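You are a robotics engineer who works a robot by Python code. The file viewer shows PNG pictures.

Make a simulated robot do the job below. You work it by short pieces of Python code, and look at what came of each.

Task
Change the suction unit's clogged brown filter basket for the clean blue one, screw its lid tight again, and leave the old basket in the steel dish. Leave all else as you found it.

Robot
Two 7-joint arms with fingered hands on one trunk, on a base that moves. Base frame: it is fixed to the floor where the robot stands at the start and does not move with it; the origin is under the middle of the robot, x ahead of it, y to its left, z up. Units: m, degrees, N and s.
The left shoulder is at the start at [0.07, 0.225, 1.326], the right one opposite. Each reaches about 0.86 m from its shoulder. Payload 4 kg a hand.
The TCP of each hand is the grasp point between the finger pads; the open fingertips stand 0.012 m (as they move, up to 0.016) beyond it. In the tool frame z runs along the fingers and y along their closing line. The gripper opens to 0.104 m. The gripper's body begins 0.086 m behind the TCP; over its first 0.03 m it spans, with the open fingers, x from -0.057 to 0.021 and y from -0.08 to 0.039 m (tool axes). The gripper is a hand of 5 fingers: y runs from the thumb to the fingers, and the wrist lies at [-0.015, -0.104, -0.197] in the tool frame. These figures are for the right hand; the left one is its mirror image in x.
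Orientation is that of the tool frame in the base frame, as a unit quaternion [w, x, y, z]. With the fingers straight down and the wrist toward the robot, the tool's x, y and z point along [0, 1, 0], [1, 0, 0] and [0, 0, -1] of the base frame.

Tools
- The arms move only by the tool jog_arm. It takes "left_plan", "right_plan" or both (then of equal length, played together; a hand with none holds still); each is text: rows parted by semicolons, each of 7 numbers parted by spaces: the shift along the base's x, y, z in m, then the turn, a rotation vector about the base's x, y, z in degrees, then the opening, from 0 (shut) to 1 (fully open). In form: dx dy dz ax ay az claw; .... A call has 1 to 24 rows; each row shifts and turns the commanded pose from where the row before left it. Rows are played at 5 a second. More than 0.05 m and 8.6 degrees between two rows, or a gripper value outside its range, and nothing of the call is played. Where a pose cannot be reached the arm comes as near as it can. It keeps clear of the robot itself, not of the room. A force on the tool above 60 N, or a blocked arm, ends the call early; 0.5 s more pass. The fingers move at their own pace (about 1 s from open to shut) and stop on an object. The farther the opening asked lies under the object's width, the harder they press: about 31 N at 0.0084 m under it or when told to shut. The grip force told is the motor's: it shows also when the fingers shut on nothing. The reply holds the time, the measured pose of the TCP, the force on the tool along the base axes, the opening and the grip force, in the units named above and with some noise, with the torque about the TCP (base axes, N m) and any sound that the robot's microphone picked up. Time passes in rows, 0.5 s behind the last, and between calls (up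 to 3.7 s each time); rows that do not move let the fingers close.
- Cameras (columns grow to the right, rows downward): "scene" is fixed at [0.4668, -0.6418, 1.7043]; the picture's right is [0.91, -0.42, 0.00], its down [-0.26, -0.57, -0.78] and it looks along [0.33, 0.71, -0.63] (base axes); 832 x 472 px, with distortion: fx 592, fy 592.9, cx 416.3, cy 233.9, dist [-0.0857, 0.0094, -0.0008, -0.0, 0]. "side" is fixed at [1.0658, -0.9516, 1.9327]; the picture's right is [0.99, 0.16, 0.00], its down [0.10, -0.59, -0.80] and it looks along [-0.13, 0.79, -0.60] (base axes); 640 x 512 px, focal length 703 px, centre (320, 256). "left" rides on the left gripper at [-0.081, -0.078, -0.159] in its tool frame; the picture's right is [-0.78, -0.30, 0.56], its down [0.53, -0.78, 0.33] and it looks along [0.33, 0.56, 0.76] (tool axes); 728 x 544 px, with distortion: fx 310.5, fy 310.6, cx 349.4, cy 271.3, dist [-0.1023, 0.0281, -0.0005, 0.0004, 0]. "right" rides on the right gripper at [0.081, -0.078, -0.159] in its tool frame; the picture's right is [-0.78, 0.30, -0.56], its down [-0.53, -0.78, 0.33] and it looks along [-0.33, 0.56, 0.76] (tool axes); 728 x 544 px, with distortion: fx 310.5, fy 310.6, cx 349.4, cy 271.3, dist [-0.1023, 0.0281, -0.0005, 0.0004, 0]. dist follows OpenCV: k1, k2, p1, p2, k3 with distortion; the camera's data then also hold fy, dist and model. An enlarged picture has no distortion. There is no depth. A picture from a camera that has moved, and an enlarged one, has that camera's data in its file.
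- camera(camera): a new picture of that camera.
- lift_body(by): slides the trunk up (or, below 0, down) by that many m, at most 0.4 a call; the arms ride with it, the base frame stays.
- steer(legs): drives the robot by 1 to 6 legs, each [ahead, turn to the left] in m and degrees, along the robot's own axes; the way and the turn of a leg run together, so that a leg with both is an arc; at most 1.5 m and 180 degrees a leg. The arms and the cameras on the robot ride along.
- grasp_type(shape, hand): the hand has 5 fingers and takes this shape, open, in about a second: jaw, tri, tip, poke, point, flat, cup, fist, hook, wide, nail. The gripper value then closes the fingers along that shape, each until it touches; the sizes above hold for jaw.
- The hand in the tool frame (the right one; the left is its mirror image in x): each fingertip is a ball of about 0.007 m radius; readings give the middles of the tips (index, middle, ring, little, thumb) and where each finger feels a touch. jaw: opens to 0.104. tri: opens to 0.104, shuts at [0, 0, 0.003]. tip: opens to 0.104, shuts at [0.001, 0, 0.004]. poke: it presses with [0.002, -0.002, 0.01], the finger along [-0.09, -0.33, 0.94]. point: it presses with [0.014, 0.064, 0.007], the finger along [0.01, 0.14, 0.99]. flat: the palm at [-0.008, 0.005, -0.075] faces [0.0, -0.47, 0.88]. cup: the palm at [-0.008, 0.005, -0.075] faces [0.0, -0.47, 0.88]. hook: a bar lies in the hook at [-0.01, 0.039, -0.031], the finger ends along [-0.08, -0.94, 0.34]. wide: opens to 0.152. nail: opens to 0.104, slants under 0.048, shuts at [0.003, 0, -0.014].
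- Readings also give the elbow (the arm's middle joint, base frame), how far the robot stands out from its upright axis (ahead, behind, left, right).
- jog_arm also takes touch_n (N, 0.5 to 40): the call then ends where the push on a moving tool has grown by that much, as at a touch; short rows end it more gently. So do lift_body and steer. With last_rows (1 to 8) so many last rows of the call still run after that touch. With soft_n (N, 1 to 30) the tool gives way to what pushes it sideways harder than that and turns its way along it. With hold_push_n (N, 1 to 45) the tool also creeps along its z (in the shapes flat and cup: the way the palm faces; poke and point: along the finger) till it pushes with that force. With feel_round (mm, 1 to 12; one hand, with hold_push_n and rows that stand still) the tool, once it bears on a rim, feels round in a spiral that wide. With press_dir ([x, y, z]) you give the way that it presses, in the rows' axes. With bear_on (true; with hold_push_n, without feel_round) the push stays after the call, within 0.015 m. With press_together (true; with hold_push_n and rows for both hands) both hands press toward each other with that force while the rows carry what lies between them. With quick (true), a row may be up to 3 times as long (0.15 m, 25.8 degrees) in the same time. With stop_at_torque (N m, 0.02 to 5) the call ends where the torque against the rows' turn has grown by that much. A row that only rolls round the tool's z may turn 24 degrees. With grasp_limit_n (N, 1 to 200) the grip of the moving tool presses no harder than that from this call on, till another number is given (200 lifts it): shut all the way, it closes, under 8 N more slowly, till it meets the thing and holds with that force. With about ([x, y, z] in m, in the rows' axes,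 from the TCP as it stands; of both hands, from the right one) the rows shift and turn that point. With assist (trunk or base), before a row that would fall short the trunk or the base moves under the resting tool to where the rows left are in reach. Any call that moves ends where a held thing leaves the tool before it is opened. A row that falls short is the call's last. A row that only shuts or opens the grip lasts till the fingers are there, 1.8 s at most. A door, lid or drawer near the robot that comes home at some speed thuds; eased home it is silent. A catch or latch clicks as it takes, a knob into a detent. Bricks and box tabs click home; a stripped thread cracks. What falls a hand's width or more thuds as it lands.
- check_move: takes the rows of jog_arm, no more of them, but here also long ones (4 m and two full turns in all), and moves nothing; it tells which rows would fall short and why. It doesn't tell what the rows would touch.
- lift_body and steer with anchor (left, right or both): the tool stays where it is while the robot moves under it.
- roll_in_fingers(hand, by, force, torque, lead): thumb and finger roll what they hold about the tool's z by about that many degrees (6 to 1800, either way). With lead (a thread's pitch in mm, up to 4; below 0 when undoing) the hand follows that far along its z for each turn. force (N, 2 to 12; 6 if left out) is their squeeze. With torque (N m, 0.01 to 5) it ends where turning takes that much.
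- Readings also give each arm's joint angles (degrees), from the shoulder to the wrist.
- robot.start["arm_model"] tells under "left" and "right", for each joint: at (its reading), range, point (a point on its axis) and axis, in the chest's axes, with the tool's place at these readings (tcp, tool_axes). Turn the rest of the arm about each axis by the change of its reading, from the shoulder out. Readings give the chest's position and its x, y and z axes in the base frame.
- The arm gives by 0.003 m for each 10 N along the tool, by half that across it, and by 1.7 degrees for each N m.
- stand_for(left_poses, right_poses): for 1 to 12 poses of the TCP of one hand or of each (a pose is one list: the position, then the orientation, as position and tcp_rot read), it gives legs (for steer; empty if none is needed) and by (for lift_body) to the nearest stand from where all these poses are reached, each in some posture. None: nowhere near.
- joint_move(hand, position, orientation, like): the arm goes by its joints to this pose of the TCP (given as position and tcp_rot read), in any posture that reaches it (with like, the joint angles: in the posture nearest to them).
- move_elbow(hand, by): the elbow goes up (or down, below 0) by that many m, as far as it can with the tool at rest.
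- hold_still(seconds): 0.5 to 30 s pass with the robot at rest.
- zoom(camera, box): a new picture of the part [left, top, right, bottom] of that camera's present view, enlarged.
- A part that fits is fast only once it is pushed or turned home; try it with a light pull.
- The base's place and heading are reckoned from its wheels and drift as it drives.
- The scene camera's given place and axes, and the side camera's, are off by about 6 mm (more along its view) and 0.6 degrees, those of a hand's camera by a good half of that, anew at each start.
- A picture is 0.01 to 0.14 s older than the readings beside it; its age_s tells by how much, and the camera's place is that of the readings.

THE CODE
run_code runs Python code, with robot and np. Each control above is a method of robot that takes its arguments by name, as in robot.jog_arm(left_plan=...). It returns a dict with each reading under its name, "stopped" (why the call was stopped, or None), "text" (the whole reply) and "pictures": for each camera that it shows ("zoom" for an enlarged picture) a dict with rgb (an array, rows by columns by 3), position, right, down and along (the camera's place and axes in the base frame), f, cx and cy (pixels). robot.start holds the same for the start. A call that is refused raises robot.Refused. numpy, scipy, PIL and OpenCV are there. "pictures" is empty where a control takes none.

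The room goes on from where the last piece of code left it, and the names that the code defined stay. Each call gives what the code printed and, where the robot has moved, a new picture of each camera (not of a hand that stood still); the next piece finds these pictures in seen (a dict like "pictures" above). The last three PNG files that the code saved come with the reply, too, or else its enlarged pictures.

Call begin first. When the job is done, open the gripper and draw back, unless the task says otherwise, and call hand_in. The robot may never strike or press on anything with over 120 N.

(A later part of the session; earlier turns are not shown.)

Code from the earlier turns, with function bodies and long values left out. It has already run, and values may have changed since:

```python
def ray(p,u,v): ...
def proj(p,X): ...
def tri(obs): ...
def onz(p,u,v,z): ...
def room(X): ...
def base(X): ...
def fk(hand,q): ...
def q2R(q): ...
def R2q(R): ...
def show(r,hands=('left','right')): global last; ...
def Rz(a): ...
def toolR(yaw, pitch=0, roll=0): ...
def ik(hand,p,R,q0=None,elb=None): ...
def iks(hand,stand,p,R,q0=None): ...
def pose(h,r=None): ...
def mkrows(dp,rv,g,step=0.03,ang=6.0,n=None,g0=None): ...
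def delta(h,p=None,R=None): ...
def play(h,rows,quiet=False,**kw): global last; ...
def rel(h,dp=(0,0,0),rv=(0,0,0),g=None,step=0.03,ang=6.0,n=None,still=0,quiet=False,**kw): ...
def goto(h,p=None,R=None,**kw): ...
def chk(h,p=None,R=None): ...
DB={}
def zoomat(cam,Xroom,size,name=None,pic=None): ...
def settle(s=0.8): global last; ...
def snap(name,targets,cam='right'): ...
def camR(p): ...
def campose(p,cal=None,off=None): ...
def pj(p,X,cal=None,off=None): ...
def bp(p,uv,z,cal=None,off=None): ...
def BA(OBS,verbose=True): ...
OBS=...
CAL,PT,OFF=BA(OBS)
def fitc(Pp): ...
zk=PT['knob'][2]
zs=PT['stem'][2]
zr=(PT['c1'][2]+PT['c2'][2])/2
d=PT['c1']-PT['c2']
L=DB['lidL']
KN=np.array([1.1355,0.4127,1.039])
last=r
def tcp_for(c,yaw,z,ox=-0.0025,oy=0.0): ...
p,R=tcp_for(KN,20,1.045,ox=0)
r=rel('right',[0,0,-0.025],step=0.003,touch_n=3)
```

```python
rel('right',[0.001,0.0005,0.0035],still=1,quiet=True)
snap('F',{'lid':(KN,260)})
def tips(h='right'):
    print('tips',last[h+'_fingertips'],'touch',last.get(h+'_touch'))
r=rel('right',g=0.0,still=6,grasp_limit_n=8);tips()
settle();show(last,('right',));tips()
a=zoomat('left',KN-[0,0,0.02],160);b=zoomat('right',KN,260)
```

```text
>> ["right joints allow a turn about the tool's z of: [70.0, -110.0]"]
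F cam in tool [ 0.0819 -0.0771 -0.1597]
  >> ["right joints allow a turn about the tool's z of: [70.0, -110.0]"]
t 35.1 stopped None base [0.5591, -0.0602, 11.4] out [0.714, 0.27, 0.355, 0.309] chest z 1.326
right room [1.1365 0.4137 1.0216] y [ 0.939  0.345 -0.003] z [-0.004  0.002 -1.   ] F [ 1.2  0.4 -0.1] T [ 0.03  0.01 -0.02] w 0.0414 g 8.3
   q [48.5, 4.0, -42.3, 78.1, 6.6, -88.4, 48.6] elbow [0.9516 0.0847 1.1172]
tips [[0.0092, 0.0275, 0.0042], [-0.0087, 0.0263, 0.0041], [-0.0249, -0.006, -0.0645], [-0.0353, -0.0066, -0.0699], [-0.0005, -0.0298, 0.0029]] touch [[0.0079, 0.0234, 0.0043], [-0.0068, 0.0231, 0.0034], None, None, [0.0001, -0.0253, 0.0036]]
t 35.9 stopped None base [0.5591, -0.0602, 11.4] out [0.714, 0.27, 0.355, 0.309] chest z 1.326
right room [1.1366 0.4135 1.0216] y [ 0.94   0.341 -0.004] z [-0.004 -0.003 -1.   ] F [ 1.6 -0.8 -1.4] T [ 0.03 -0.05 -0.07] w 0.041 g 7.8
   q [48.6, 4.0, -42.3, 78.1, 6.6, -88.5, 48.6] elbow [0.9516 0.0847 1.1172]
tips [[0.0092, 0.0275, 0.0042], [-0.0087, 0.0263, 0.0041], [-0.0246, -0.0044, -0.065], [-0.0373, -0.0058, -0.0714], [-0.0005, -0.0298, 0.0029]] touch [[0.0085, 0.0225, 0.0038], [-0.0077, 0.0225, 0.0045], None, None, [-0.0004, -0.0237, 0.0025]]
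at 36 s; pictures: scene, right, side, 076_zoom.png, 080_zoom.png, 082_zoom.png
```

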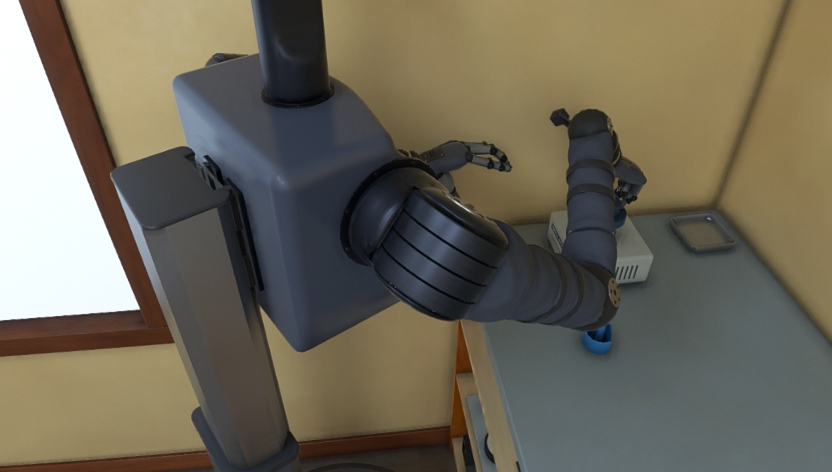

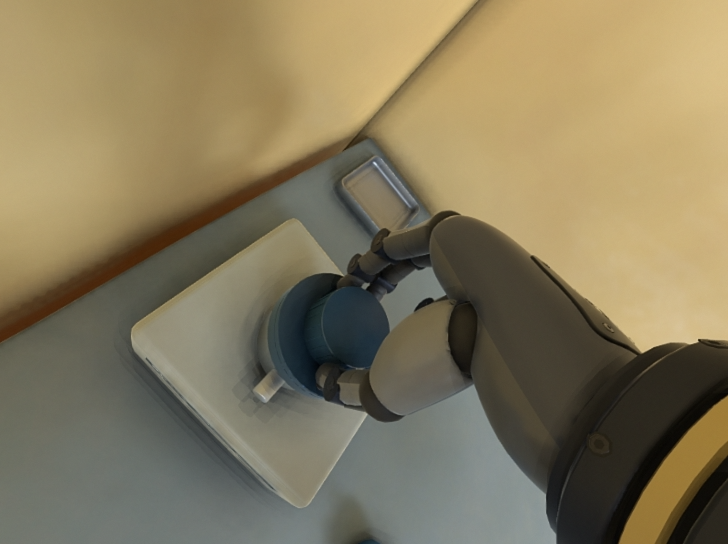

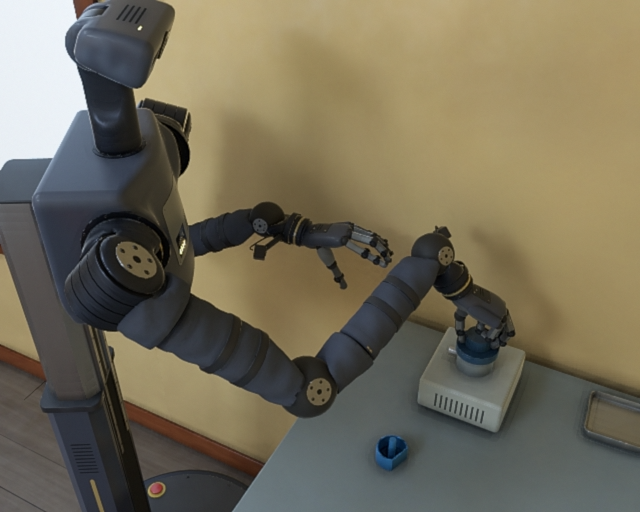

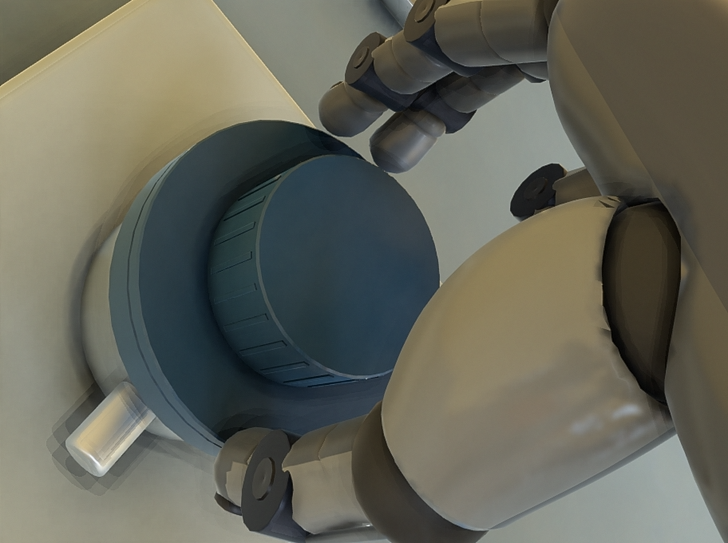

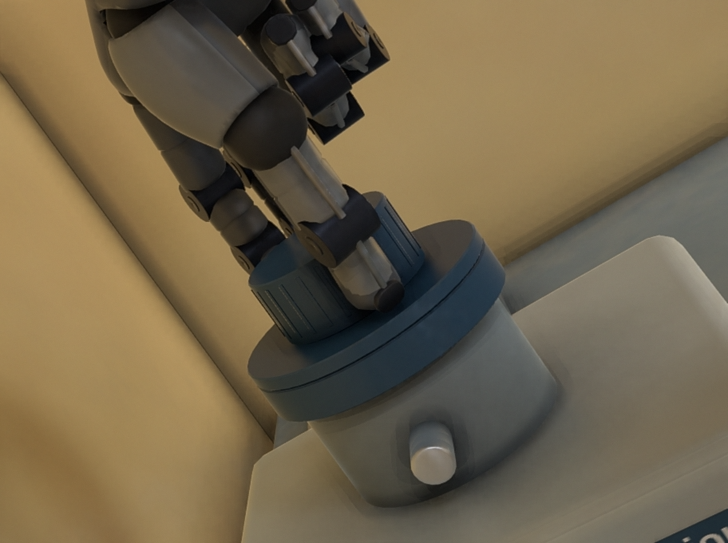

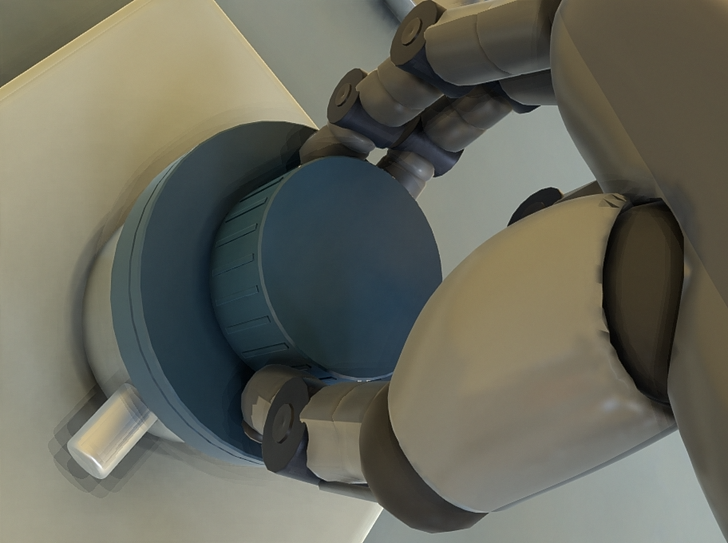

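```python
rel('right',[-0.0005,0.001,0.001],g=0.0,still=3,grasp_limit_n=200);tips()
for i in range(3):
    r=rel('right',rv=[0,0,4],ang=1.5,still=2,stop_at_torque=1.2)
    if r['stopped']: break
tips()
a=zoomat('left',KN-[0,0,0.02],160);b=zoomat('right',KN,260)
```

```text
>> ["right joints allow a turn about the tool's z of: [70.0, -110.0]"]
t 37.3 stopped None base [0.5591, -0.0602, 11.4] out [0.713, 0.27, 0.355, 0.308] chest z 1.3259
right room [1.1362 0.4139 1.0235] y [ 0.94   0.341 -0.004] z [-0.004 -0.003 -1.   ] F [ 1.3 -2.  -2. ] T [-0.03 -0.02 -0.01] w 0.034 g 30.5
   q [48.6, 3.9, -42.3, 78.1, 6.5, -88.6, 48.7] elbow [0.9519 0.0832 1.1169]
tips [[0.0091, 0.0267, 0.0042], [-0.0087, 0.0263, 0.0041], [-0.0255, -0.0039, -0.0666], [-0.0365, -0.0053, -0.0713], [-0.0003, -0.0276, 0.0033]] touch [[0.0082, 0.0227, 0.0041], [-0.0069, 0.0226, 0.004], None, None, [0.0004, -0.0241, 0.0026]]
  >> ["right joints allow a turn about the tool's z of: [70.0, -110.0]"]
t 38.4 stopped None base [0.5591, -0.0602, 11.4] out [0.713, 0.27, 0.354, 0.315] chest z 1.3265
right room [1.1362 0.4122 1.0229] y [ 0.917  0.398 -0.004] z [-0.004 -0.    -1.   ] F [ 3.3 -2.8 -1.7] T [-0.02  0.   -0.22] w 0.034 g 30.6
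   q [48.4, 4.9, -42.2, 78.9, 8.5, -87.1, 45.5] elbow [0.9555 0.0806 1.1155]
  >> ["right joints allow a turn about the tool's z of: [70.0, -100.0]"]
t 39.5 stopped None base [0.5591, -0.0602, 11.4] out [0.714, 0.27, 0.354, 0.321] chest z 1.3265
right room [1.1382 0.4116 1.0236] y [ 0.891  0.454 -0.004] z [-0.003 -0.003 -1.   ] F [ 2.4 -2.9 -1.6] T [-0.    0.01 -0.35] w 0.0335 g 30.8
   q [48.3, 5.9, -42.0, 79.4, 10.6, -85.5, 42.2] elbow [0.9567 0.0742 1.1189]
  >> ["right joints allow a turn about the tool's z of: [80.0, -100.0]"]
t 40.8 stopped None base [0.5591, -0.0602, 11.4] out [0.714, 0.27, 0.354, 0.326] chest z 1.3265
right room [1.1369 0.4129 1.0229] y [ 0.858  0.513 -0.003] z [-0.003 -0.001 -1.   ] F [ 2.1 -2.4 -2.2] T [-0.02 -0.01 -0.36] w 0.0335 g 30.3
   q [48.2, 6.8, -41.8, 79.9, 13.0, -83.8, 38.7] elbow [0.9578 0.0689 1.1171]
tips [[0.0098, 0.0268, 0.0042], [-0.0096, 0.0261, 0.0042], [-0.0255, -0.0039, -0.0666], [-0.0365, -0.0053, -0.0713], [0.0013, -0.028, 0.0022]] touch [[0.0079, 0.0229, 0.0042], [-0.0082, 0.0214, 0.0037], None, None, [0.0017, -0.0248, 0.0032]]
at 41 s; pictures: scene, right, side, 089_zoom.png, 091_zoom.png
```

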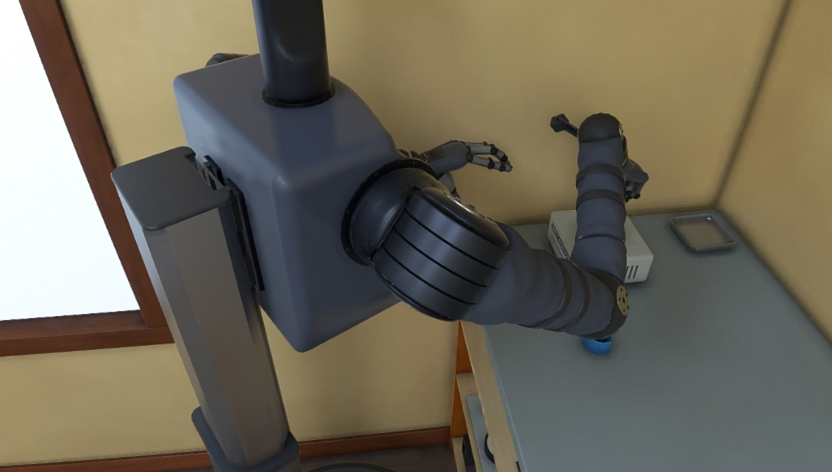

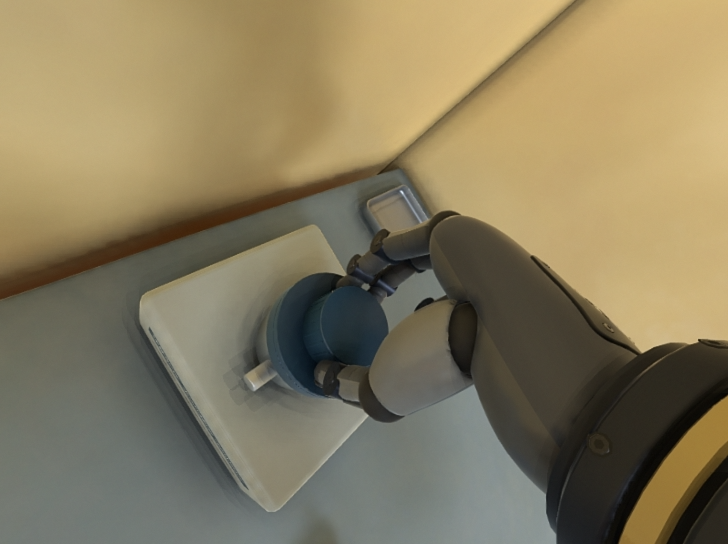

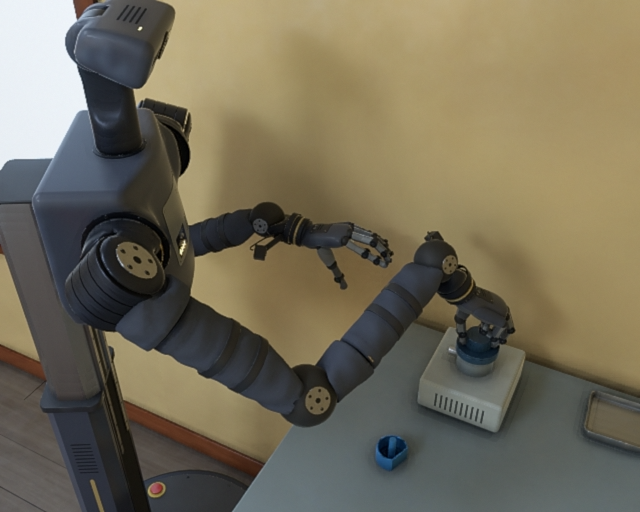

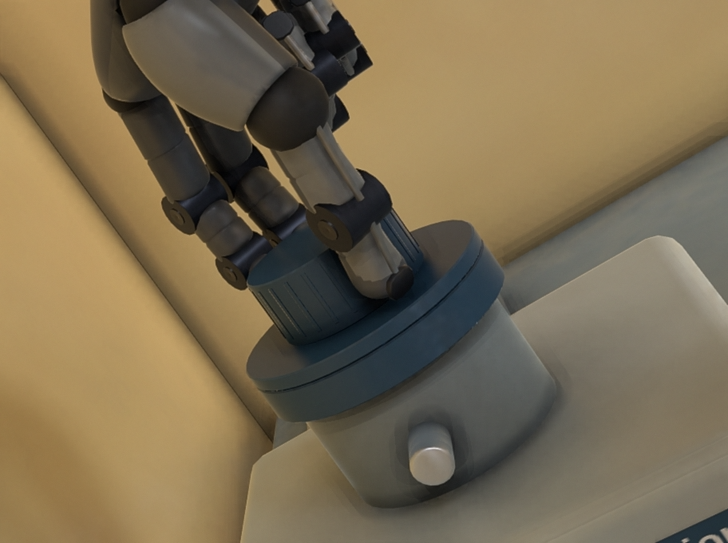

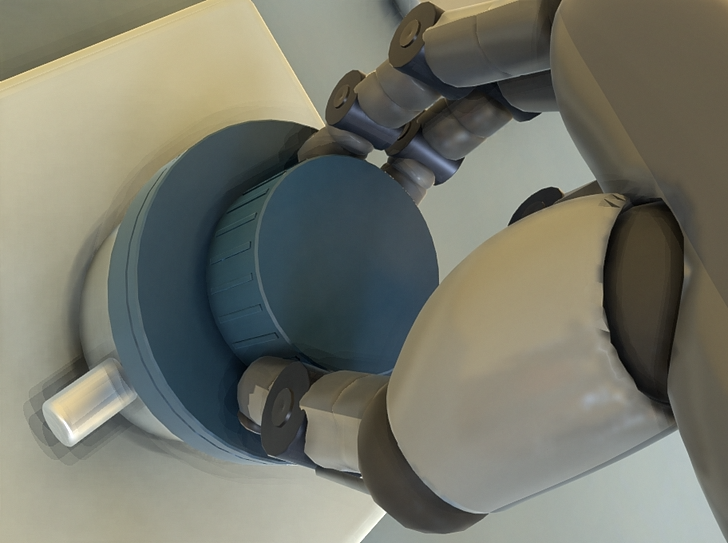

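```python
def brief(h='right'):
    p,R=pose(h);print('p',p,'yaw %.1f'%np.degrees(np.arctan2(R[1,1],R[0,1])),'z',R[:,2].round(3),'F',room(last[h+'_wrist_force']).round(1),'T',room(last[h+'_wrist_torque']).round(2),'w',last[h+'_gripper_width'],'g',last[h+'_grip_force'],'stop',last['stopped'])
def play(h,rows,quiet=False,**kw):
    global last
    for i in range(0,len(rows),24):
        r=robot.jog_arm(**{h+'_plan':';'.join(rows[i:i+24])},**kw);last=r
        extra=[l for l in r['text'].split('\n') if not l.startswith(('left_','right_','clock','trunk travel','robot x','stands out','chest ','right joints allow','left joints allow'))]
        if extra: print('  >>',extra)
        if r['stopped']: break
    if not quiet: brief(h)
    return r
for i in range(4):
    r=rel('right',rv=[0,0,5],ang=2.5,still=2,stop_at_torque=1.2)
    if r['stopped']: break
tips()
a=zoomat('left',KN-[0,0,0.02],160);b=zoomat('right',KN,260)
```

```text
p [1.1354 0.4146 1.0236] yaw 36.4 z [ 0.002 -0.001 -1.   ] F [ 0.3 -0.1 -3.1] T [ 0.05 -0.08 -0.14] w 0.0324 g 31.5 stop None
p [1.1358 0.4145 1.0237] yaw 41.8 z [-0.006 -0.    -1.   ] F [ 1.6 -1.9 -3.1] T [ 0.05 -0.07 -0.04] w 0.0323 g 31.1 stop None
p [1.1375 0.4137 1.0238] yaw 46.7 z [-0.005 -0.003 -1.   ] F [ 4.  -1.5 -3.1] T [-0.02  0.   -0.07] w 0.0329 g 31.1 stop None
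p [1.1375 0.4137 1.0238] yaw 51.8 z [-0.005 -0.003 -1.   ] F [ 3.1  0.5 -2.4] T [ 0.01 -0.01 -0.05] w 0.0329 g 31.5 stop None
tips [[0.0093, 0.0258, 0.0044], [-0.0091, 0.0256, 0.0046], [-0.0255, -0.0039, -0.0666], [-0.0365, -0.0053, -0.0713], [-0.0001, -0.0289, 0.0031]] touch [[0.0078, 0.0216, 0.0042], [-0.008, 0.0214, 0.0042], None, None, [0.0002, -0.0239, 0.0029]]
at 45 s; pictures: scene, right, side, 098_zoom.png, 100_zoom.png
```

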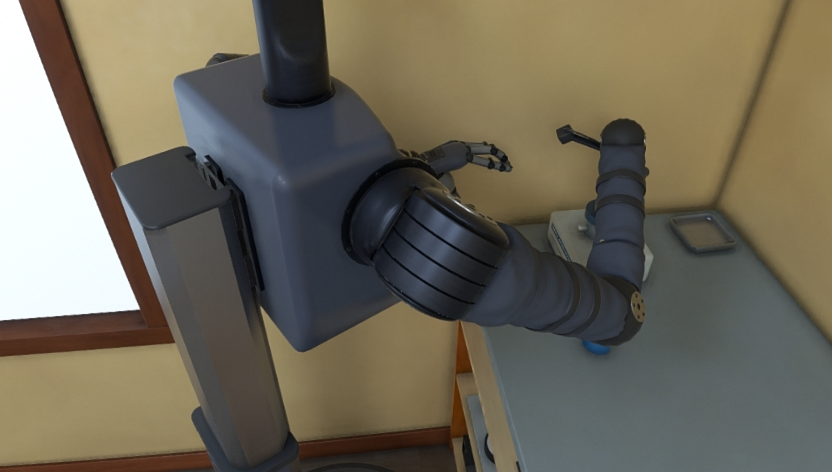

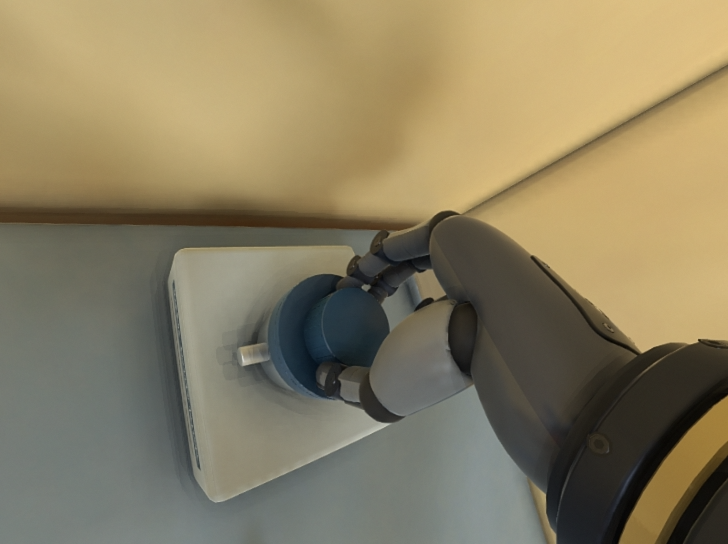

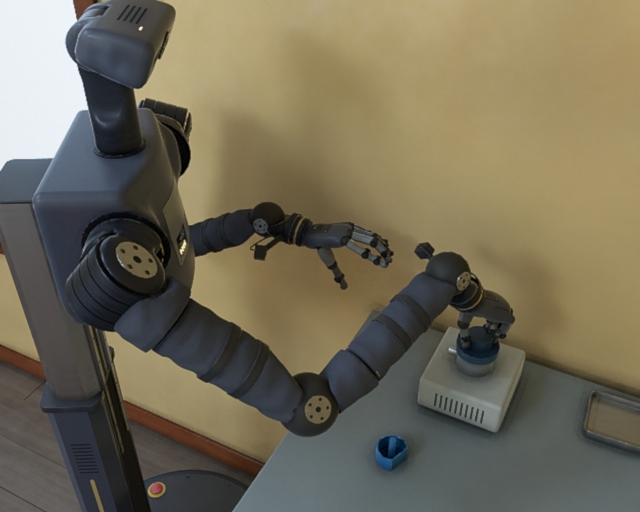

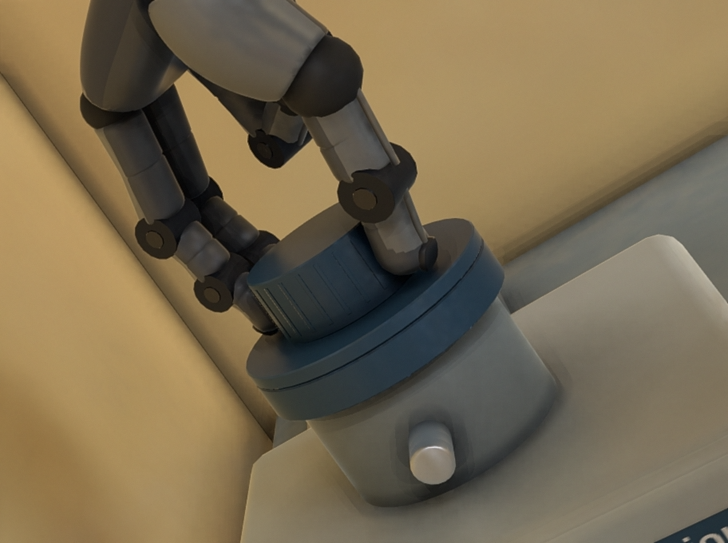

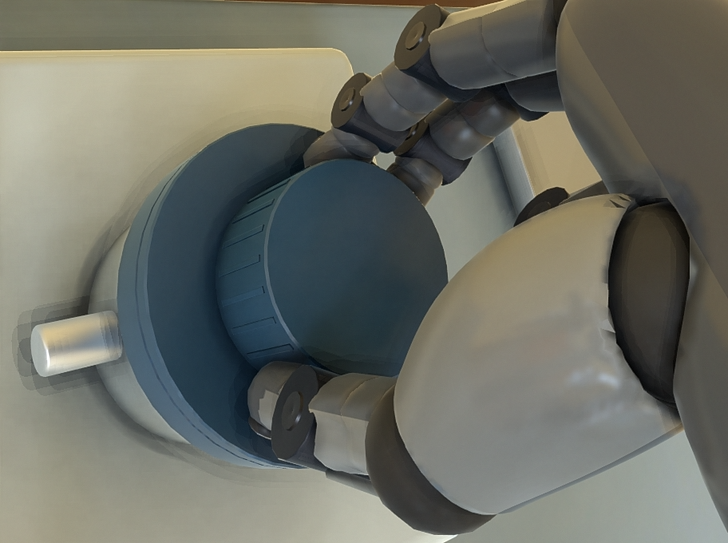

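```python
def yawof(h='right'):
    p,R=pose(h);return np.degrees(np.arctan2(R[1,1],R[0,1]))
for i in range(4):
    F=room(last['right_wrist_force'])
    r=rel('right',dp=[F[0]*0.0001,F[1]*0.0001,0.0002],rv=[0,0,18],ang=4.5,still=3,stop_at_torque=0.6)
    if r['stopped']: break
tips();show(last,('right',))
a=zoomat('left',KN-[0,0,0.02],160)
```

```text
p [1.1375 0.414  1.024 ] yaw 69.8 z [-0.002 -0.002 -1.   ] F [ 3.7 -0.6 -3. ] T [-0.02  0.   -0.04] w 0.0329 g 30.8 stop None
p [1.1378 0.4144 1.0243] yaw 88.1 z [-0.002 -0.    -1.   ] F [ 0.8 -1.  -3.3] T [-0.02 -0.01 -0.03] w 0.0326 g 31.3 stop None
p [1.1362 0.4156 1.0233] yaw 105.7 z [-0.    -0.006 -1.   ] F [ 1.4  1.9 -2.5] T [-0.02 -0.04 -0.04] w 0.0328 g 31.0 stop None
p [1.136  0.416  1.0235] yaw 124.0 z [-0.    -0.004 -1.   ] F [ 1.5 -0.2 -2.5] T [-0.01 -0.06 -0.01] w 0.0329 g 30.9 stop None
tips [[0.0095, 0.0265, 0.0041], [-0.0084, 0.0257, 0.0039], [-0.0255, -0.0039, -0.0666], [-0.0365, -0.0053, -0.0713], [0.0015, -0.0295, 0.0033]] touch [[0.0077, 0.0219, 0.0034], [-0.0054, 0.022, 0.0032], None, None, [-0.0003, -0.0252, 0.0028]]
t 50.7 stopped None base [0.5591, -0.0602, 11.4] out [0.724, 0.27, 0.355, 0.312] chest z 1.3259
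right room [1.136  0.416  1.0235] y [-0.559  0.829 -0.004] z [-0.    -0.004 -1.   ] F [ 1.5 -0.2 -2.5] T [-0.01 -0.06 -0.01] w 0.0329 g 30.9
   q [66.2, 4.0, -39.6, 37.5, 72.8, -85.5, -74.0] elbow [0.9942 0.1081 1.2074]
at 51 s; pictures: scene, right, side, 107_zoom.png
```

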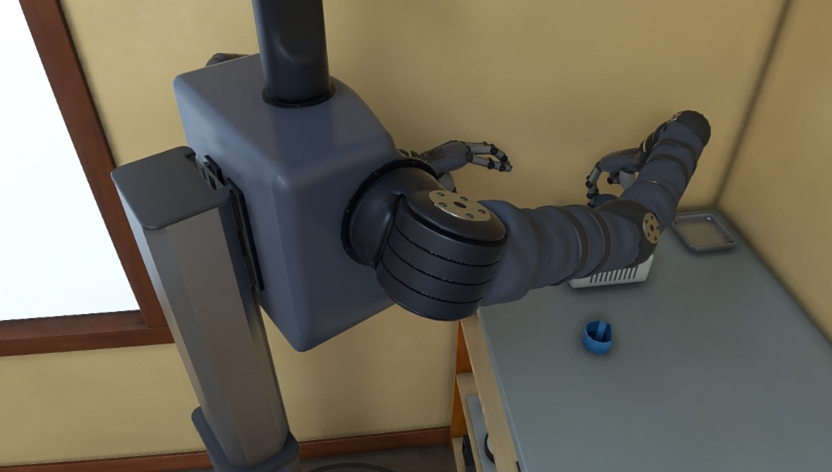

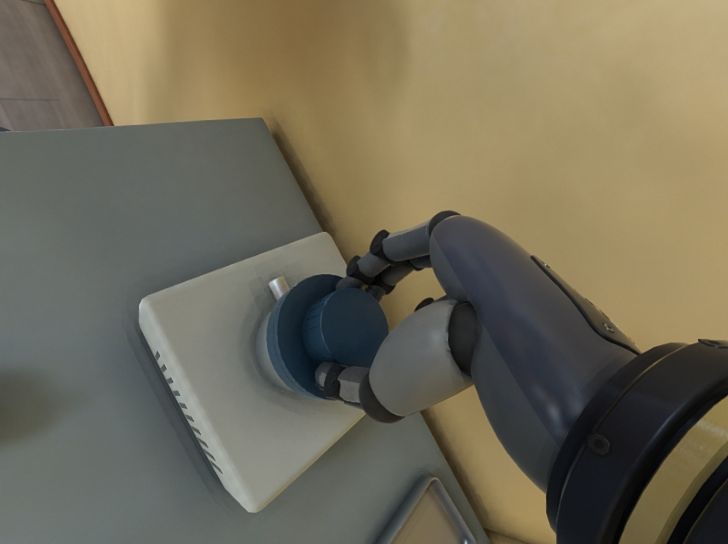

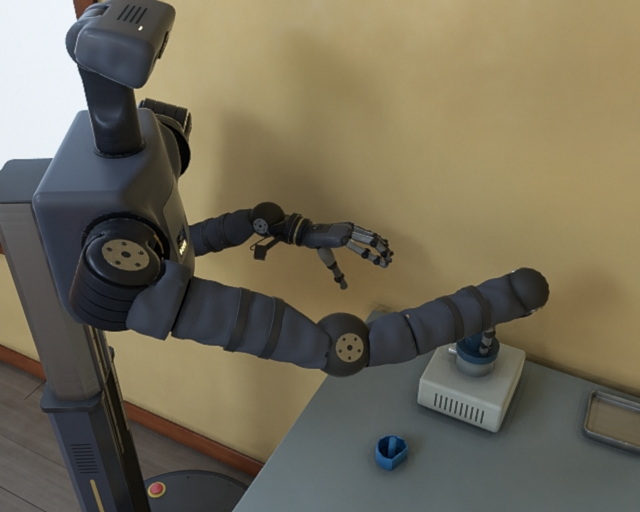

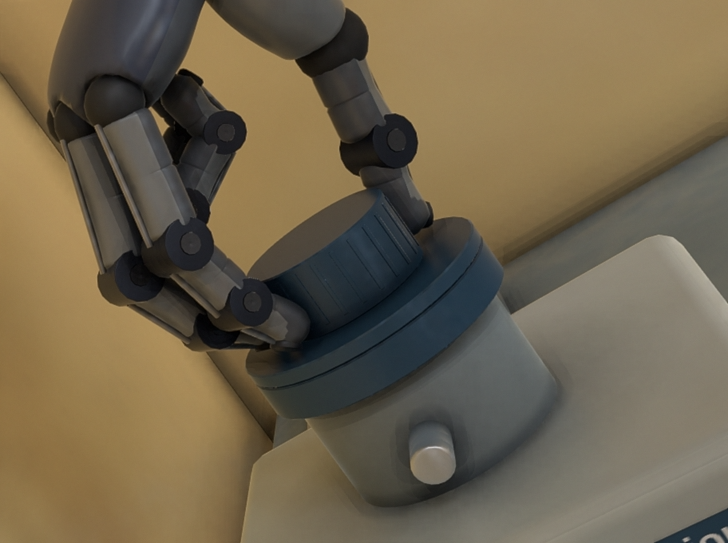

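```python
AX=np.array([1.1368,0.4145])
rel('right',g=0.62,still=2)
goto('right',[AX[0],AX[1],1.0245],toolR(20),ang=7,still=2)
goto('right',[AX[0],AX[1],1.0245],toolR(20),still=2)
rel('right',g=0.0,still=3);tips()
rel('right',dp=[0,0,0.001],still=3)
tot=104
for i in range(6):
    F=room(last['right_wrist_force'])
    r=rel('right',dp=[F[0]*0.0001,F[1]*0.0001,0.0002],rv=[0,0,17],ang=4.5,still=3,stop_at_torque=0.6);tot+=17
    if r['stopped']: break
print(tot);tips()
a=zoomat('left',KN-[0,0,0.02],160)
```

```text
p [1.1365 0.4138 1.0246] yaw 124.0 z [-0.    -0.004 -1.   ] F [-1.  -0.9 -0.3] T [-0.03  0.01  0.  ] w 0.0656 g 0.0 stop None
p [1.1367 0.4135 1.0243] yaw 19.7 z [-0.004 -0.    -1.   ] F [ 0.1  0.6 -0.5] T [0.03 0.   0.  ] w 0.0656 g 0.1 stop None
p [1.1376 0.4149 1.0255] yaw 20.3 z [ 0.008 -0.002 -1.   ] F [ 0.4  0.6 -0.3] T [ 0.01  0.   -0.01] w 0.0656 g 0.1 stop None
p [1.1375 0.4152 1.0254] yaw 20.3 z [ 0.006 -0.001 -1.   ] F [0.5 0.6 0.5] T [0.   0.   0.07] w 0.0335 g 30.9 stop None
tips [[0.0085, 0.0242, 0.0042], [-0.0095, 0.0267, 0.0047], [-0.0253, -0.0063, -0.062], [-0.0357, -0.0074, -0.0684], [0.0015, -0.0287, 0.0026]] touch [[0.008, 0.0215, 0.0046], [-0.009, 0.0223, 0.0038], None, None, [-0.0009, -0.0243, 0.0032]]
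p [1.1377 0.4152 1.0256] yaw 20.3 z [ 0.005 -0.003 -1.   ] F [-0.3  2.2 -0.8] T [-0.    0.01  0.03] w 0.0331 g 31.1 stop None
p [1.1366 0.416  1.0248] yaw 37.3 z [ 0.007  0.002 -1.   ] F [-1.9  1.9 -0.1] T [ 0.03 -0.08 -0.05] w 0.033 g 30.7 stop None
p [1.1363 0.4157 1.0249] yaw 54.3 z [ 0.007  0.007 -1.   ] F [-2.6  1.5 -0.1] T [-0.02 -0.01 -0.03] w 0.0326 g 30.8 stop None
p [1.1362 0.4156 1.0252] yaw 71.0 z [ 0.006  0.002 -1.   ] F [-1.5 -1.1 -0.7] T [-0.03 -0.03 -0.02] w 0.0326 g 30.8 stop None
p [1.1357 0.4161 1.0259] yaw 88.2 z [ 0.002  0.002 -1.   ] F [-1.3 -0.6 -0.4] T [ 0.04  0.   -0.02] w 0.0326 g 30.8 stop None
p [1.1348 0.4152 1.0264] yaw 105.6 z [-0.002  0.006 -1.   ] F [-2.6 -1.5 -2.2] T [0.05 0.02 0.04] w 0.0329 g 30.9 stop None
p [1.1343 0.414  1.0257] yaw 122.3 z [ 0.001  0.007 -1.   ] F [-3.  -2.6 -2.4] T [ 0.03  0.03 -0.03] w 0.0329 g 31.1 stop None
206
tips [[0.008, 0.0253, 0.0048], [-0.0096, 0.0257, 0.0029], [-0.0247, -0.0047, -0.0651], [-0.0367, -0.0061, -0.0698], [0.0023, -0.0299, 0.0029]] touch [[0.0073, 0.021, 0.0039], [-0.008, 0.0206, 0.0045], None, None, [0.0008, -0.0259, 0.0022]]
at 70 s; pictures: scene, side, 121_zoom.png
```

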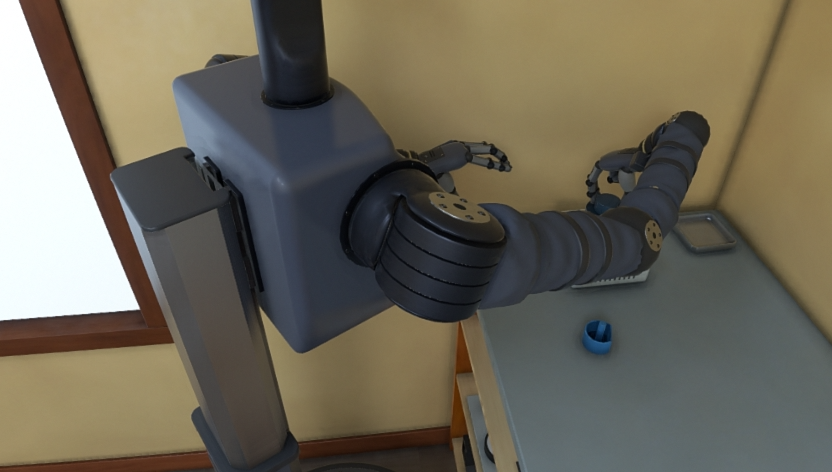

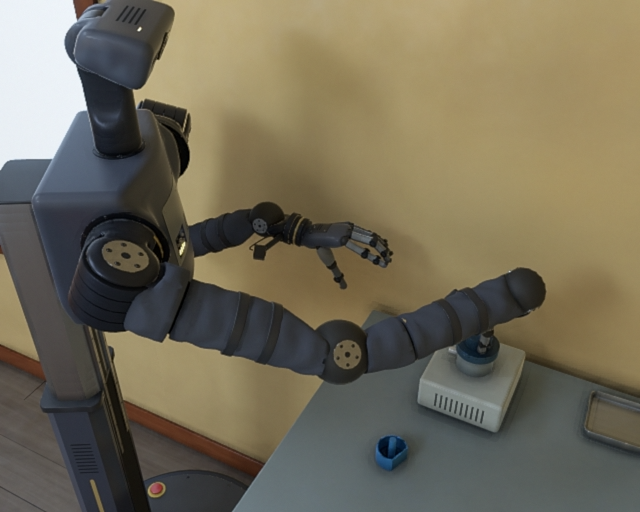

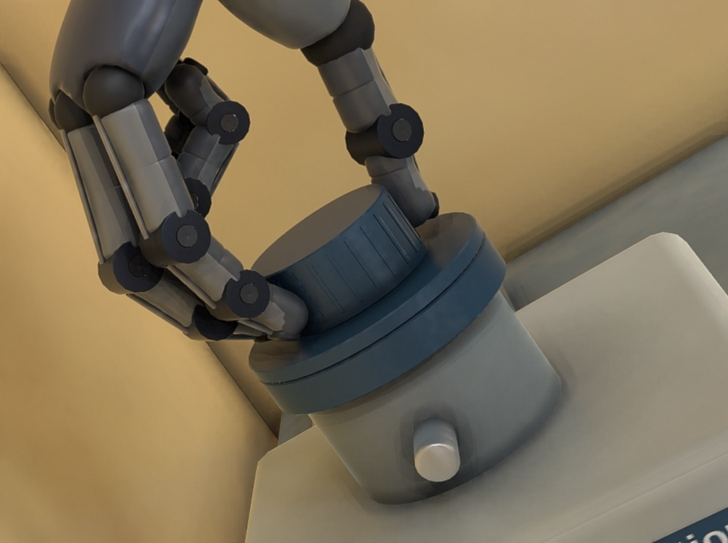

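```python
rel('right',dp=[0,0,0.0015],still=3)
F=room(last['right_wrist_force'])
if F[2]<-3:
    rel('right',dp=[0,0,-0.0015],still=1,quiet=True)
    rel('right',g=0.62,still=2)
    goto('right',[AX[0],AX[1],1.026],toolR(20),ang=7,still=2)
    rel('right',g=0.0,still=3);tips()
    rel('right',dp=[0,0,0.002],still=3)
    for i in range(6):
        F=room(last['right_wrist_force'])
        r=rel('right',dp=[F[0]*0.0001,F[1]*0.0001,0.0002 if F[2]<-3 else 0.0007],rv=[0,0,17],ang=4.5,still=3,stop_at_torque=0.6);tot+=17
        if r['stopped']: break
print(tot);tips()
a=zoomat('left',KN-[0,0,0.02],160)
```

```text
p [1.1341 0.4136 1.026 ] yaw 122.4 z [-0.005  0.006 -1.   ] F [-4.5 -3.9 -4.6] T [ 0.04  0.06 -0.04] w 0.0324 g 31.0 stop None
p [1.1339 0.414  1.0259] yaw 122.3 z [-0.002  0.01  -1.   ] F [-0.2 -0.9  0. ] T [0.01 0.   0.02] w 0.0659 g 0.0 stop None
p [1.1394 0.4169 1.0289] yaw 19.8 z [-0.005  0.003 -1.   ] F [ 0.4 -0.3  0.1] T [ 0.02 -0.02  0.02] w 0.0659 g 0.0 stop None
p [1.1395 0.4173 1.0288] yaw 19.8 z [-0.006  0.001 -1.   ] F [ 0.3  0.2 -0.6] T [-0.02  0.03 -0.01] w 0.0332 g 31.0 stop None
tips [[0.0098, 0.022, 0.004], [-0.0085, 0.0233, 0.0044], [-0.0252, -0.0078, -0.0616], [-0.0358, -0.007, -0.0669], [0.0, -0.0312, 0.0027]] touch [[0.0077, 0.0186, 0.0039], [-0.0081, 0.0203, 0.0041], None, None, [-0.0008, -0.0267, 0.0038]]
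p [1.1395 0.4173 1.0291] yaw 19.9 z [-0.008  0.002 -1.   ] F [-1.2  0.1 -4.3] T [0.   0.   0.01] w 0.032 g 30.6 stop None
p [1.1377 0.4175 1.0297] yaw 36.9 z [-0.005 -0.003 -1.   ] F [-2.  -1.7 -5.5] T [ 0.02  0.01 -0.05] w 0.0316 g 31.1 stop None
p [1.1373 0.4171 1.0296] yaw 53.8 z [-0.007 -0.003 -1.   ] F [-3.2 -1.5 -5.2] T [ 0.   -0.03 -0.05] w 0.0316 g 31.0 stop None
p [1.1356 0.4172 1.0306] yaw 70.8 z [-0.006 -0.006 -1.   ] F [-5.8 -1.2 -6.4] T [ 0.05  0.03 -0.05] w 0.0316 g 31.1 stop None
p [1.1344 0.4169 1.0311] yaw 87.9 z [-0.005 -0.007 -1.   ] F [-6.3 -1.1 -4.5] T [ 0.02  0.02 -0.05] w 0.0315 g 30.9 stop None
p [1.1337 0.4163 1.031 ] yaw 104.8 z [-0.005 -0.01  -1.   ] F [-7.7 -1.5 -7.7] T [ 0.04  0.04 -0.04] w 0.0315 g 31.3 stop None
p [1.1337 0.4152 1.032 ] yaw 122.0 z [-0.003 -0.008 -1.   ] F [-5.5 -1.2 -6.8] T [ 0.06  0.03 -0.04] w 0.0312 g 30.9 stop None
308
tips [[0.0098, 0.022, 0.004], [-0.0085, 0.0233, 0.0044], [-0.0246, -0.0051, -0.0663], [-0.0371, -0.0047, -0.0701], [-0.0003, -0.031, 0.0028]] touch [[0.0062, 0.0188, 0.0042], [-0.0075, 0.0192, 0.0046], None, None, [-0.0001, -0.027, 0.0023]]
at 90 s; pictures: scene, right, side, 136_zoom.png
```

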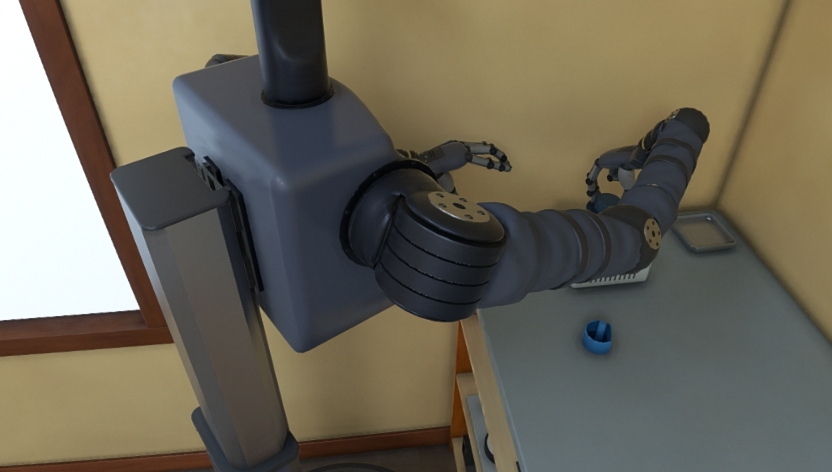

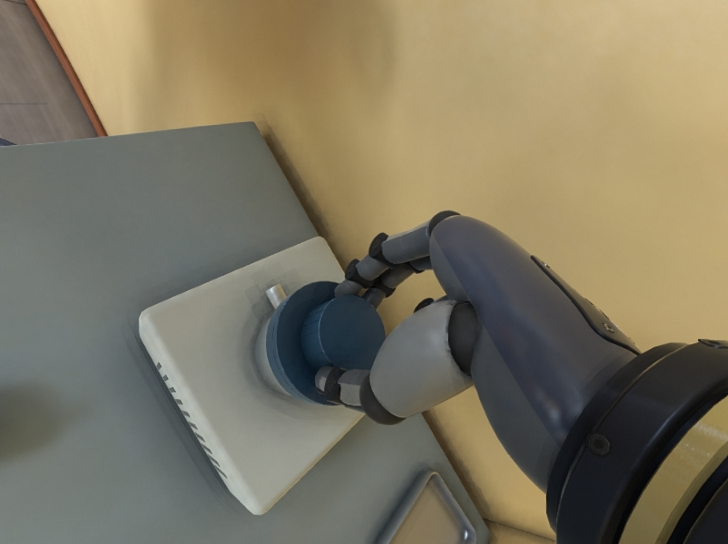

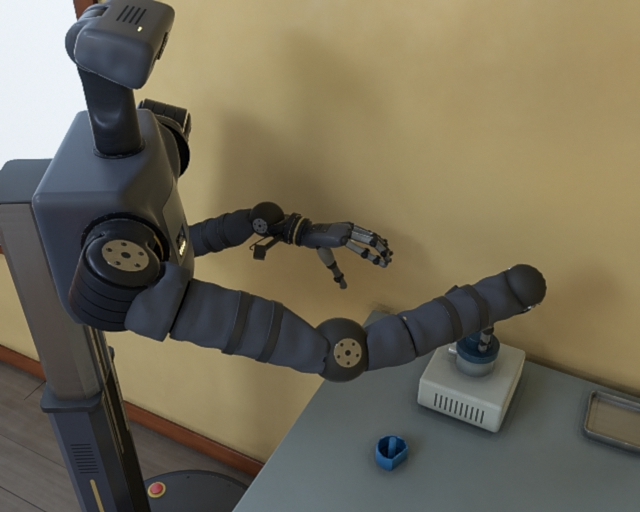

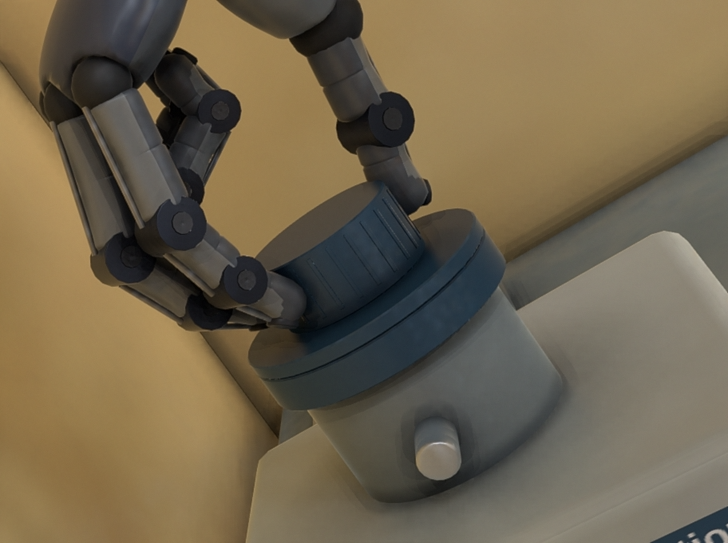

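```python
def fine(h,p,R,n=3,tol=0.0008,**kw):
    for i in range(n):
        dp,rv=delta(h,p,R)
        if np.linalg.norm(dp)<tol and np.linalg.norm(rv)<0.45: break
        k=1.0 if np.linalg.norm(dp)>0.004 else 0.8
        rel(h,dp*k,rv*(1.0 if np.linalg.norm(rv)>2 else 0.7),still=2,quiet=True,**kw)
        if last['stopped']: break
    brief(h)
rel('right',dp=[0,0,-0.0015],still=1,quiet=True)
rel('right',g=0.62,still=2)
fine('right',[AX[0],AX[1],1.027],toolR(20),n=4,ang=7)
rel('right',g=0.0,still=3);tips()
rel('right',dp=[0,0,0.002],still=3)
for i in range(6):
    F=room(last['right_wrist_force'])
    r=rel('right',dp=[F[0]*0.00015,F[1]*0.00015,0.0002 if F[2]<-3 else 0.0008],rv=[0,0,17],ang=4.5,still=3,stop_at_torque=0.6);tot+=17
    if r['stopped']: break
print(tot);tips()
a=zoomat('left',KN-[0,0,0.02],160)
```

```text
p [1.1334 0.4166 1.0296] yaw 122.0 z [-0.002 -0.005 -1.   ] F [-0.   0.3  0.2] T [ 0.01  0.01 -0.02] w 0.0627 g 0.1 stop None
p [1.1368 0.4141 1.027 ] yaw 19.7 z [ 0.001  0.002 -1.   ] F [ 0.  -0.3 -0.9] T [-0.02 -0.03  0.  ] w 0.0627 g 0.0 stop None
p [1.1364 0.4139 1.0269] yaw 19.7 z [-0.002  0.001 -1.   ] F [-1.6 -1.2  0.4] T [-0.03  0.06  0.04] w 0.0359 g 31.3 stop None
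tips [[0.0092, 0.0273, 0.0047], [-0.0083, 0.0258, 0.0044], [-0.0249, -0.0067, -0.062], [-0.0365, -0.0064, -0.0687], [-0.0012, -0.028, 0.003]] touch [[0.0071, 0.0233, 0.004], [-0.007, 0.0234, 0.0036], None, None, [-0.0012, -0.0228, 0.0025]]
p [1.136  0.4137 1.0265] yaw 19.8 z [-0.002  0.001 -1.   ] F [-0.4 -0.7 -3.8] T [ 0.03 -0.01  0.03] w 0.0355 g 31.5 stop None
p [1.1365 0.4135 1.0268] yaw 36.9 z [-0.007 -0.002 -1.   ] F [-1.2 -0.4 -6.5] T [ 0.03 -0.01 -0.06] w 0.035 g 31.2 stop None
p [1.1364 0.4136 1.0269] yaw 54.0 z [-0.004 -0.001 -1.   ] F [ 1.4 -1.6 -3.2] T [ 0.02 -0.03 -0.03] w 0.035 g 31.1 stop None
p [1.1369 0.4125 1.0278] yaw 70.6 z [-0.004 -0.006 -1.   ] F [ 0.9  1.8 -6.1] T [ 0.05 -0.03 -0.05] w 0.035 g 31.4 stop None
p [1.1368 0.4127 1.028 ] yaw 87.5 z [-0.002  0.002 -1.   ] F [ 0.5 -0.8 -5.8] T [-0.02 -0.03 -0.02] w 0.0345 g 31.0 stop None
p [1.1371 0.4129 1.0282] yaw 104.8 z [-0.003 -0.003 -1.   ] F [-1.2 -1.7 -6.6] T [ 0.02 -0.   -0.04] w 0.0344 g 30.9 stop None
p [1.1363 0.414  1.0295] yaw 121.8 z [-0.01  -0.002 -1.   ] F [ 0.6  0.  -6.6] T [ 0.02 -0.   -0.03] w 0.0342 g 31.0 stop None
410
tips [[0.0093, 0.0267, 0.004], [-0.0092, 0.0273, 0.0038], [-0.025, -0.0044, -0.0648], [-0.0371, -0.007, -0.0699], [-0.0012, -0.0283, 0.0032]] touch [[0.0078, 0.0225, 0.0046], [-0.0073, 0.0229, 0.0036], None, None, [-0.0001, -0.0247, 0.003]]
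at 110 s; pictures: scene, right, side, 152_zoom.png
```

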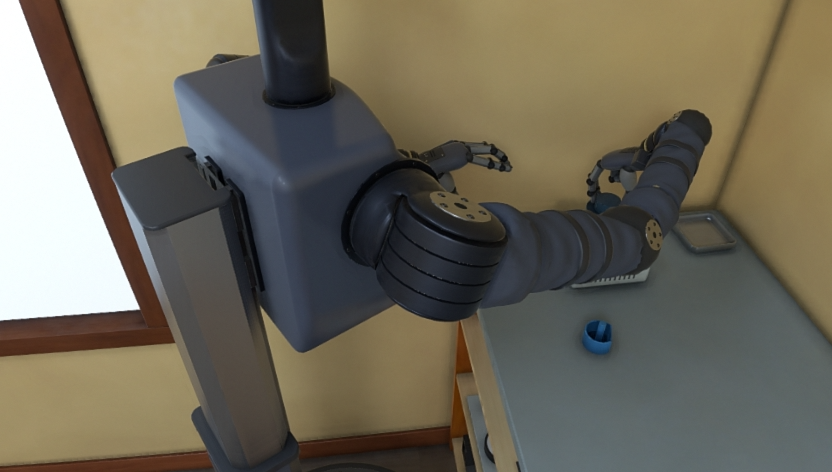

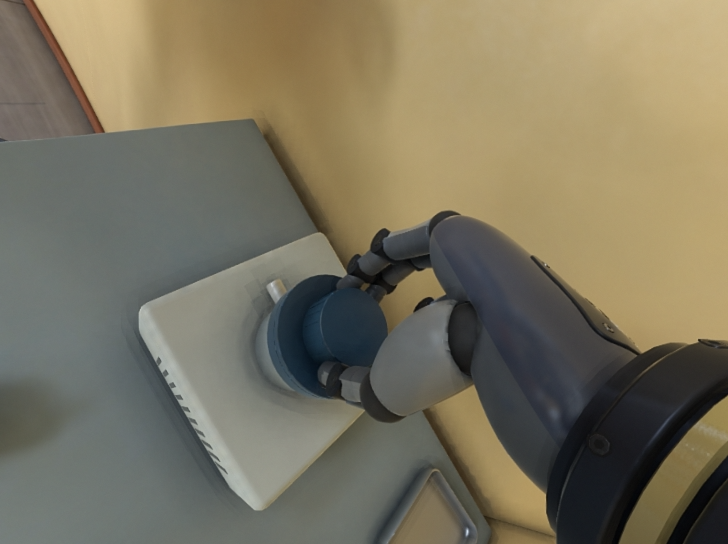

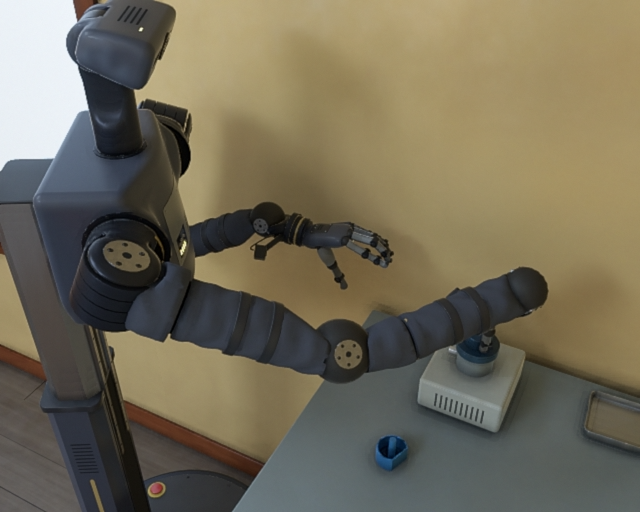

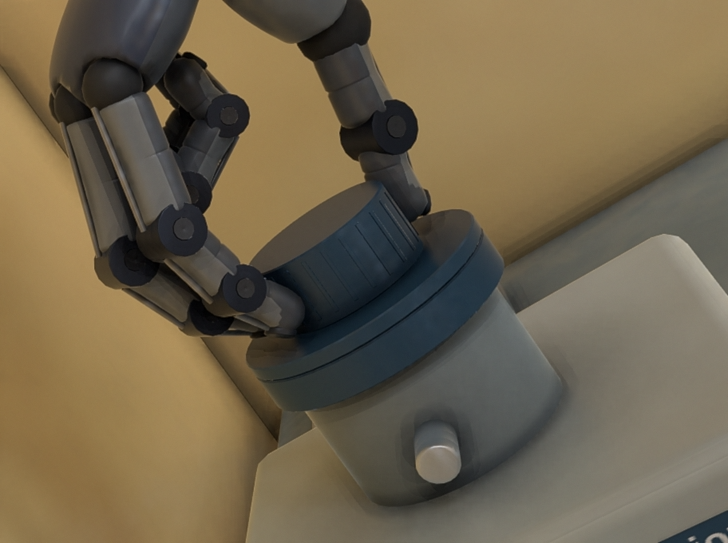

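```python
def unscrew_stroke(z):
    global tot
    rel('right',dp=[0,0,-0.0015],still=1,quiet=True)
    rel('right',g=0.62,still=2,quiet=True)
    fine('right',[AX[0],AX[1],z],toolR(20),n=4,ang=7)
    rel('right',g=0.0,still=3);tips()
    rel('right',dp=[0,0,0.002],still=3)
    for i in range(6):
        F=room(last['right_wrist_force'])
        r=rel('right',dp=[F[0]*0.00015,F[1]*0.00015,0.00015 if F[2]<-3 else 0.0008],rv=[0,0,17],ang=4.5,still=3,stop_at_torque=0.6);tot+=17
        if r['stopped']: break
        if room(last['right_wrist_force'])[2]>-1.5:
            rel('right',dp=[0,0,0.002],still=3)
            if room(last['right_wrist_force'])[2]>-1.8:
                print('free at',tot);return True
    return False
free=unscrew_stroke(1.0275)
print(tot);tips()
a=zoomat('left',KN-[0,0,0.02],160)
```

```text
p [1.1358 0.4129 1.0272] yaw 19.7 z [ 0.002  0.004 -1.   ] F [ 0.   0.  -0.1] T [ 0.   -0.03  0.01] w 0.065 g 0.1 stop None
p [1.1359 0.4132 1.0269] yaw 19.8 z [-0.     0.004 -1.   ] F [ 0.9  0.5 -0.3] T [-0.02  0.06  0.06] w 0.0351 g 31.1 stop None
tips [[0.0089, 0.0272, 0.0033], [-0.0104, 0.0278, 0.004], [-0.0249, -0.0059, -0.0635], [-0.0354, -0.007, -0.0679], [0.0005, -0.0281, 0.0028]] touch [[0.0082, 0.0229, 0.0049], [-0.0088, 0.0234, 0.0039], None, None, [0.0002, -0.0249, 0.0032]]
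p [1.1361 0.4133 1.0272] yaw 20.2 z [-0.002  0.001 -1.   ] F [ 0.1 -0.4 -4.1] T [ 0.   -0.04 -0.04] w 0.0344 g 30.9 stop None
p [1.136  0.4134 1.0275] yaw 37.1 z [ 0.001  0.002 -1.   ] F [ 1.7 -0.2 -4.7] T [ 0.    0.02 -0.02] w 0.0339 g 30.8 stop None
p [1.1369 0.415  1.0277] yaw 53.8 z [-0.003 -0.004 -1.   ] F [-1.3 -0.9 -4.4] T [ 0.04 -0.02 -0.08] w 0.0337 g 31.0 stop None
p [1.1369 0.4146 1.0279] yaw 70.9 z [ 0.002 -0.002 -1.   ] F [ 0.1  1.6 -4.2] T [ 0.02 -0.   -0.01] w 0.0334 g 30.9 stop None
p [1.1369 0.415  1.0279] yaw 88.2 z [ 0.004 -0.001 -1.   ] F [ 2.7  0.9 -2.1] T [ 0.03 -0.01 -0.04] w 0.0338 g 30.5 stop None
p [1.1365 0.4151 1.0281] yaw 105.1 z [-0.002 -0.001 -1.   ] F [-0.2 -1.2 -3.9] T [-0.02  0.   -0.02] w 0.0339 g 30.7 stop None
p [1.1365 0.4144 1.0284] yaw 121.7 z [-0.004 -0.002 -1.   ] F [-1.9 -1.9 -4.8] T [-0.01  0.02 -0.04] w 0.0339 g 31.1 stop None
512
tips [[0.0079, 0.0265, 0.0045], [-0.0079, 0.0259, 0.003], [-0.0248, -0.0043, -0.0652], [-0.0371, -0.0067, -0.07], [0.0009, -0.0289, 0.0026]] touch [[0.0065, 0.0222, 0.0043], [-0.0072, 0.0218, 0.0047], None, None, [0.0002, -0.0254, 0.0024]]
at 130 s; pictures: scene, side, 169_zoom.png
```

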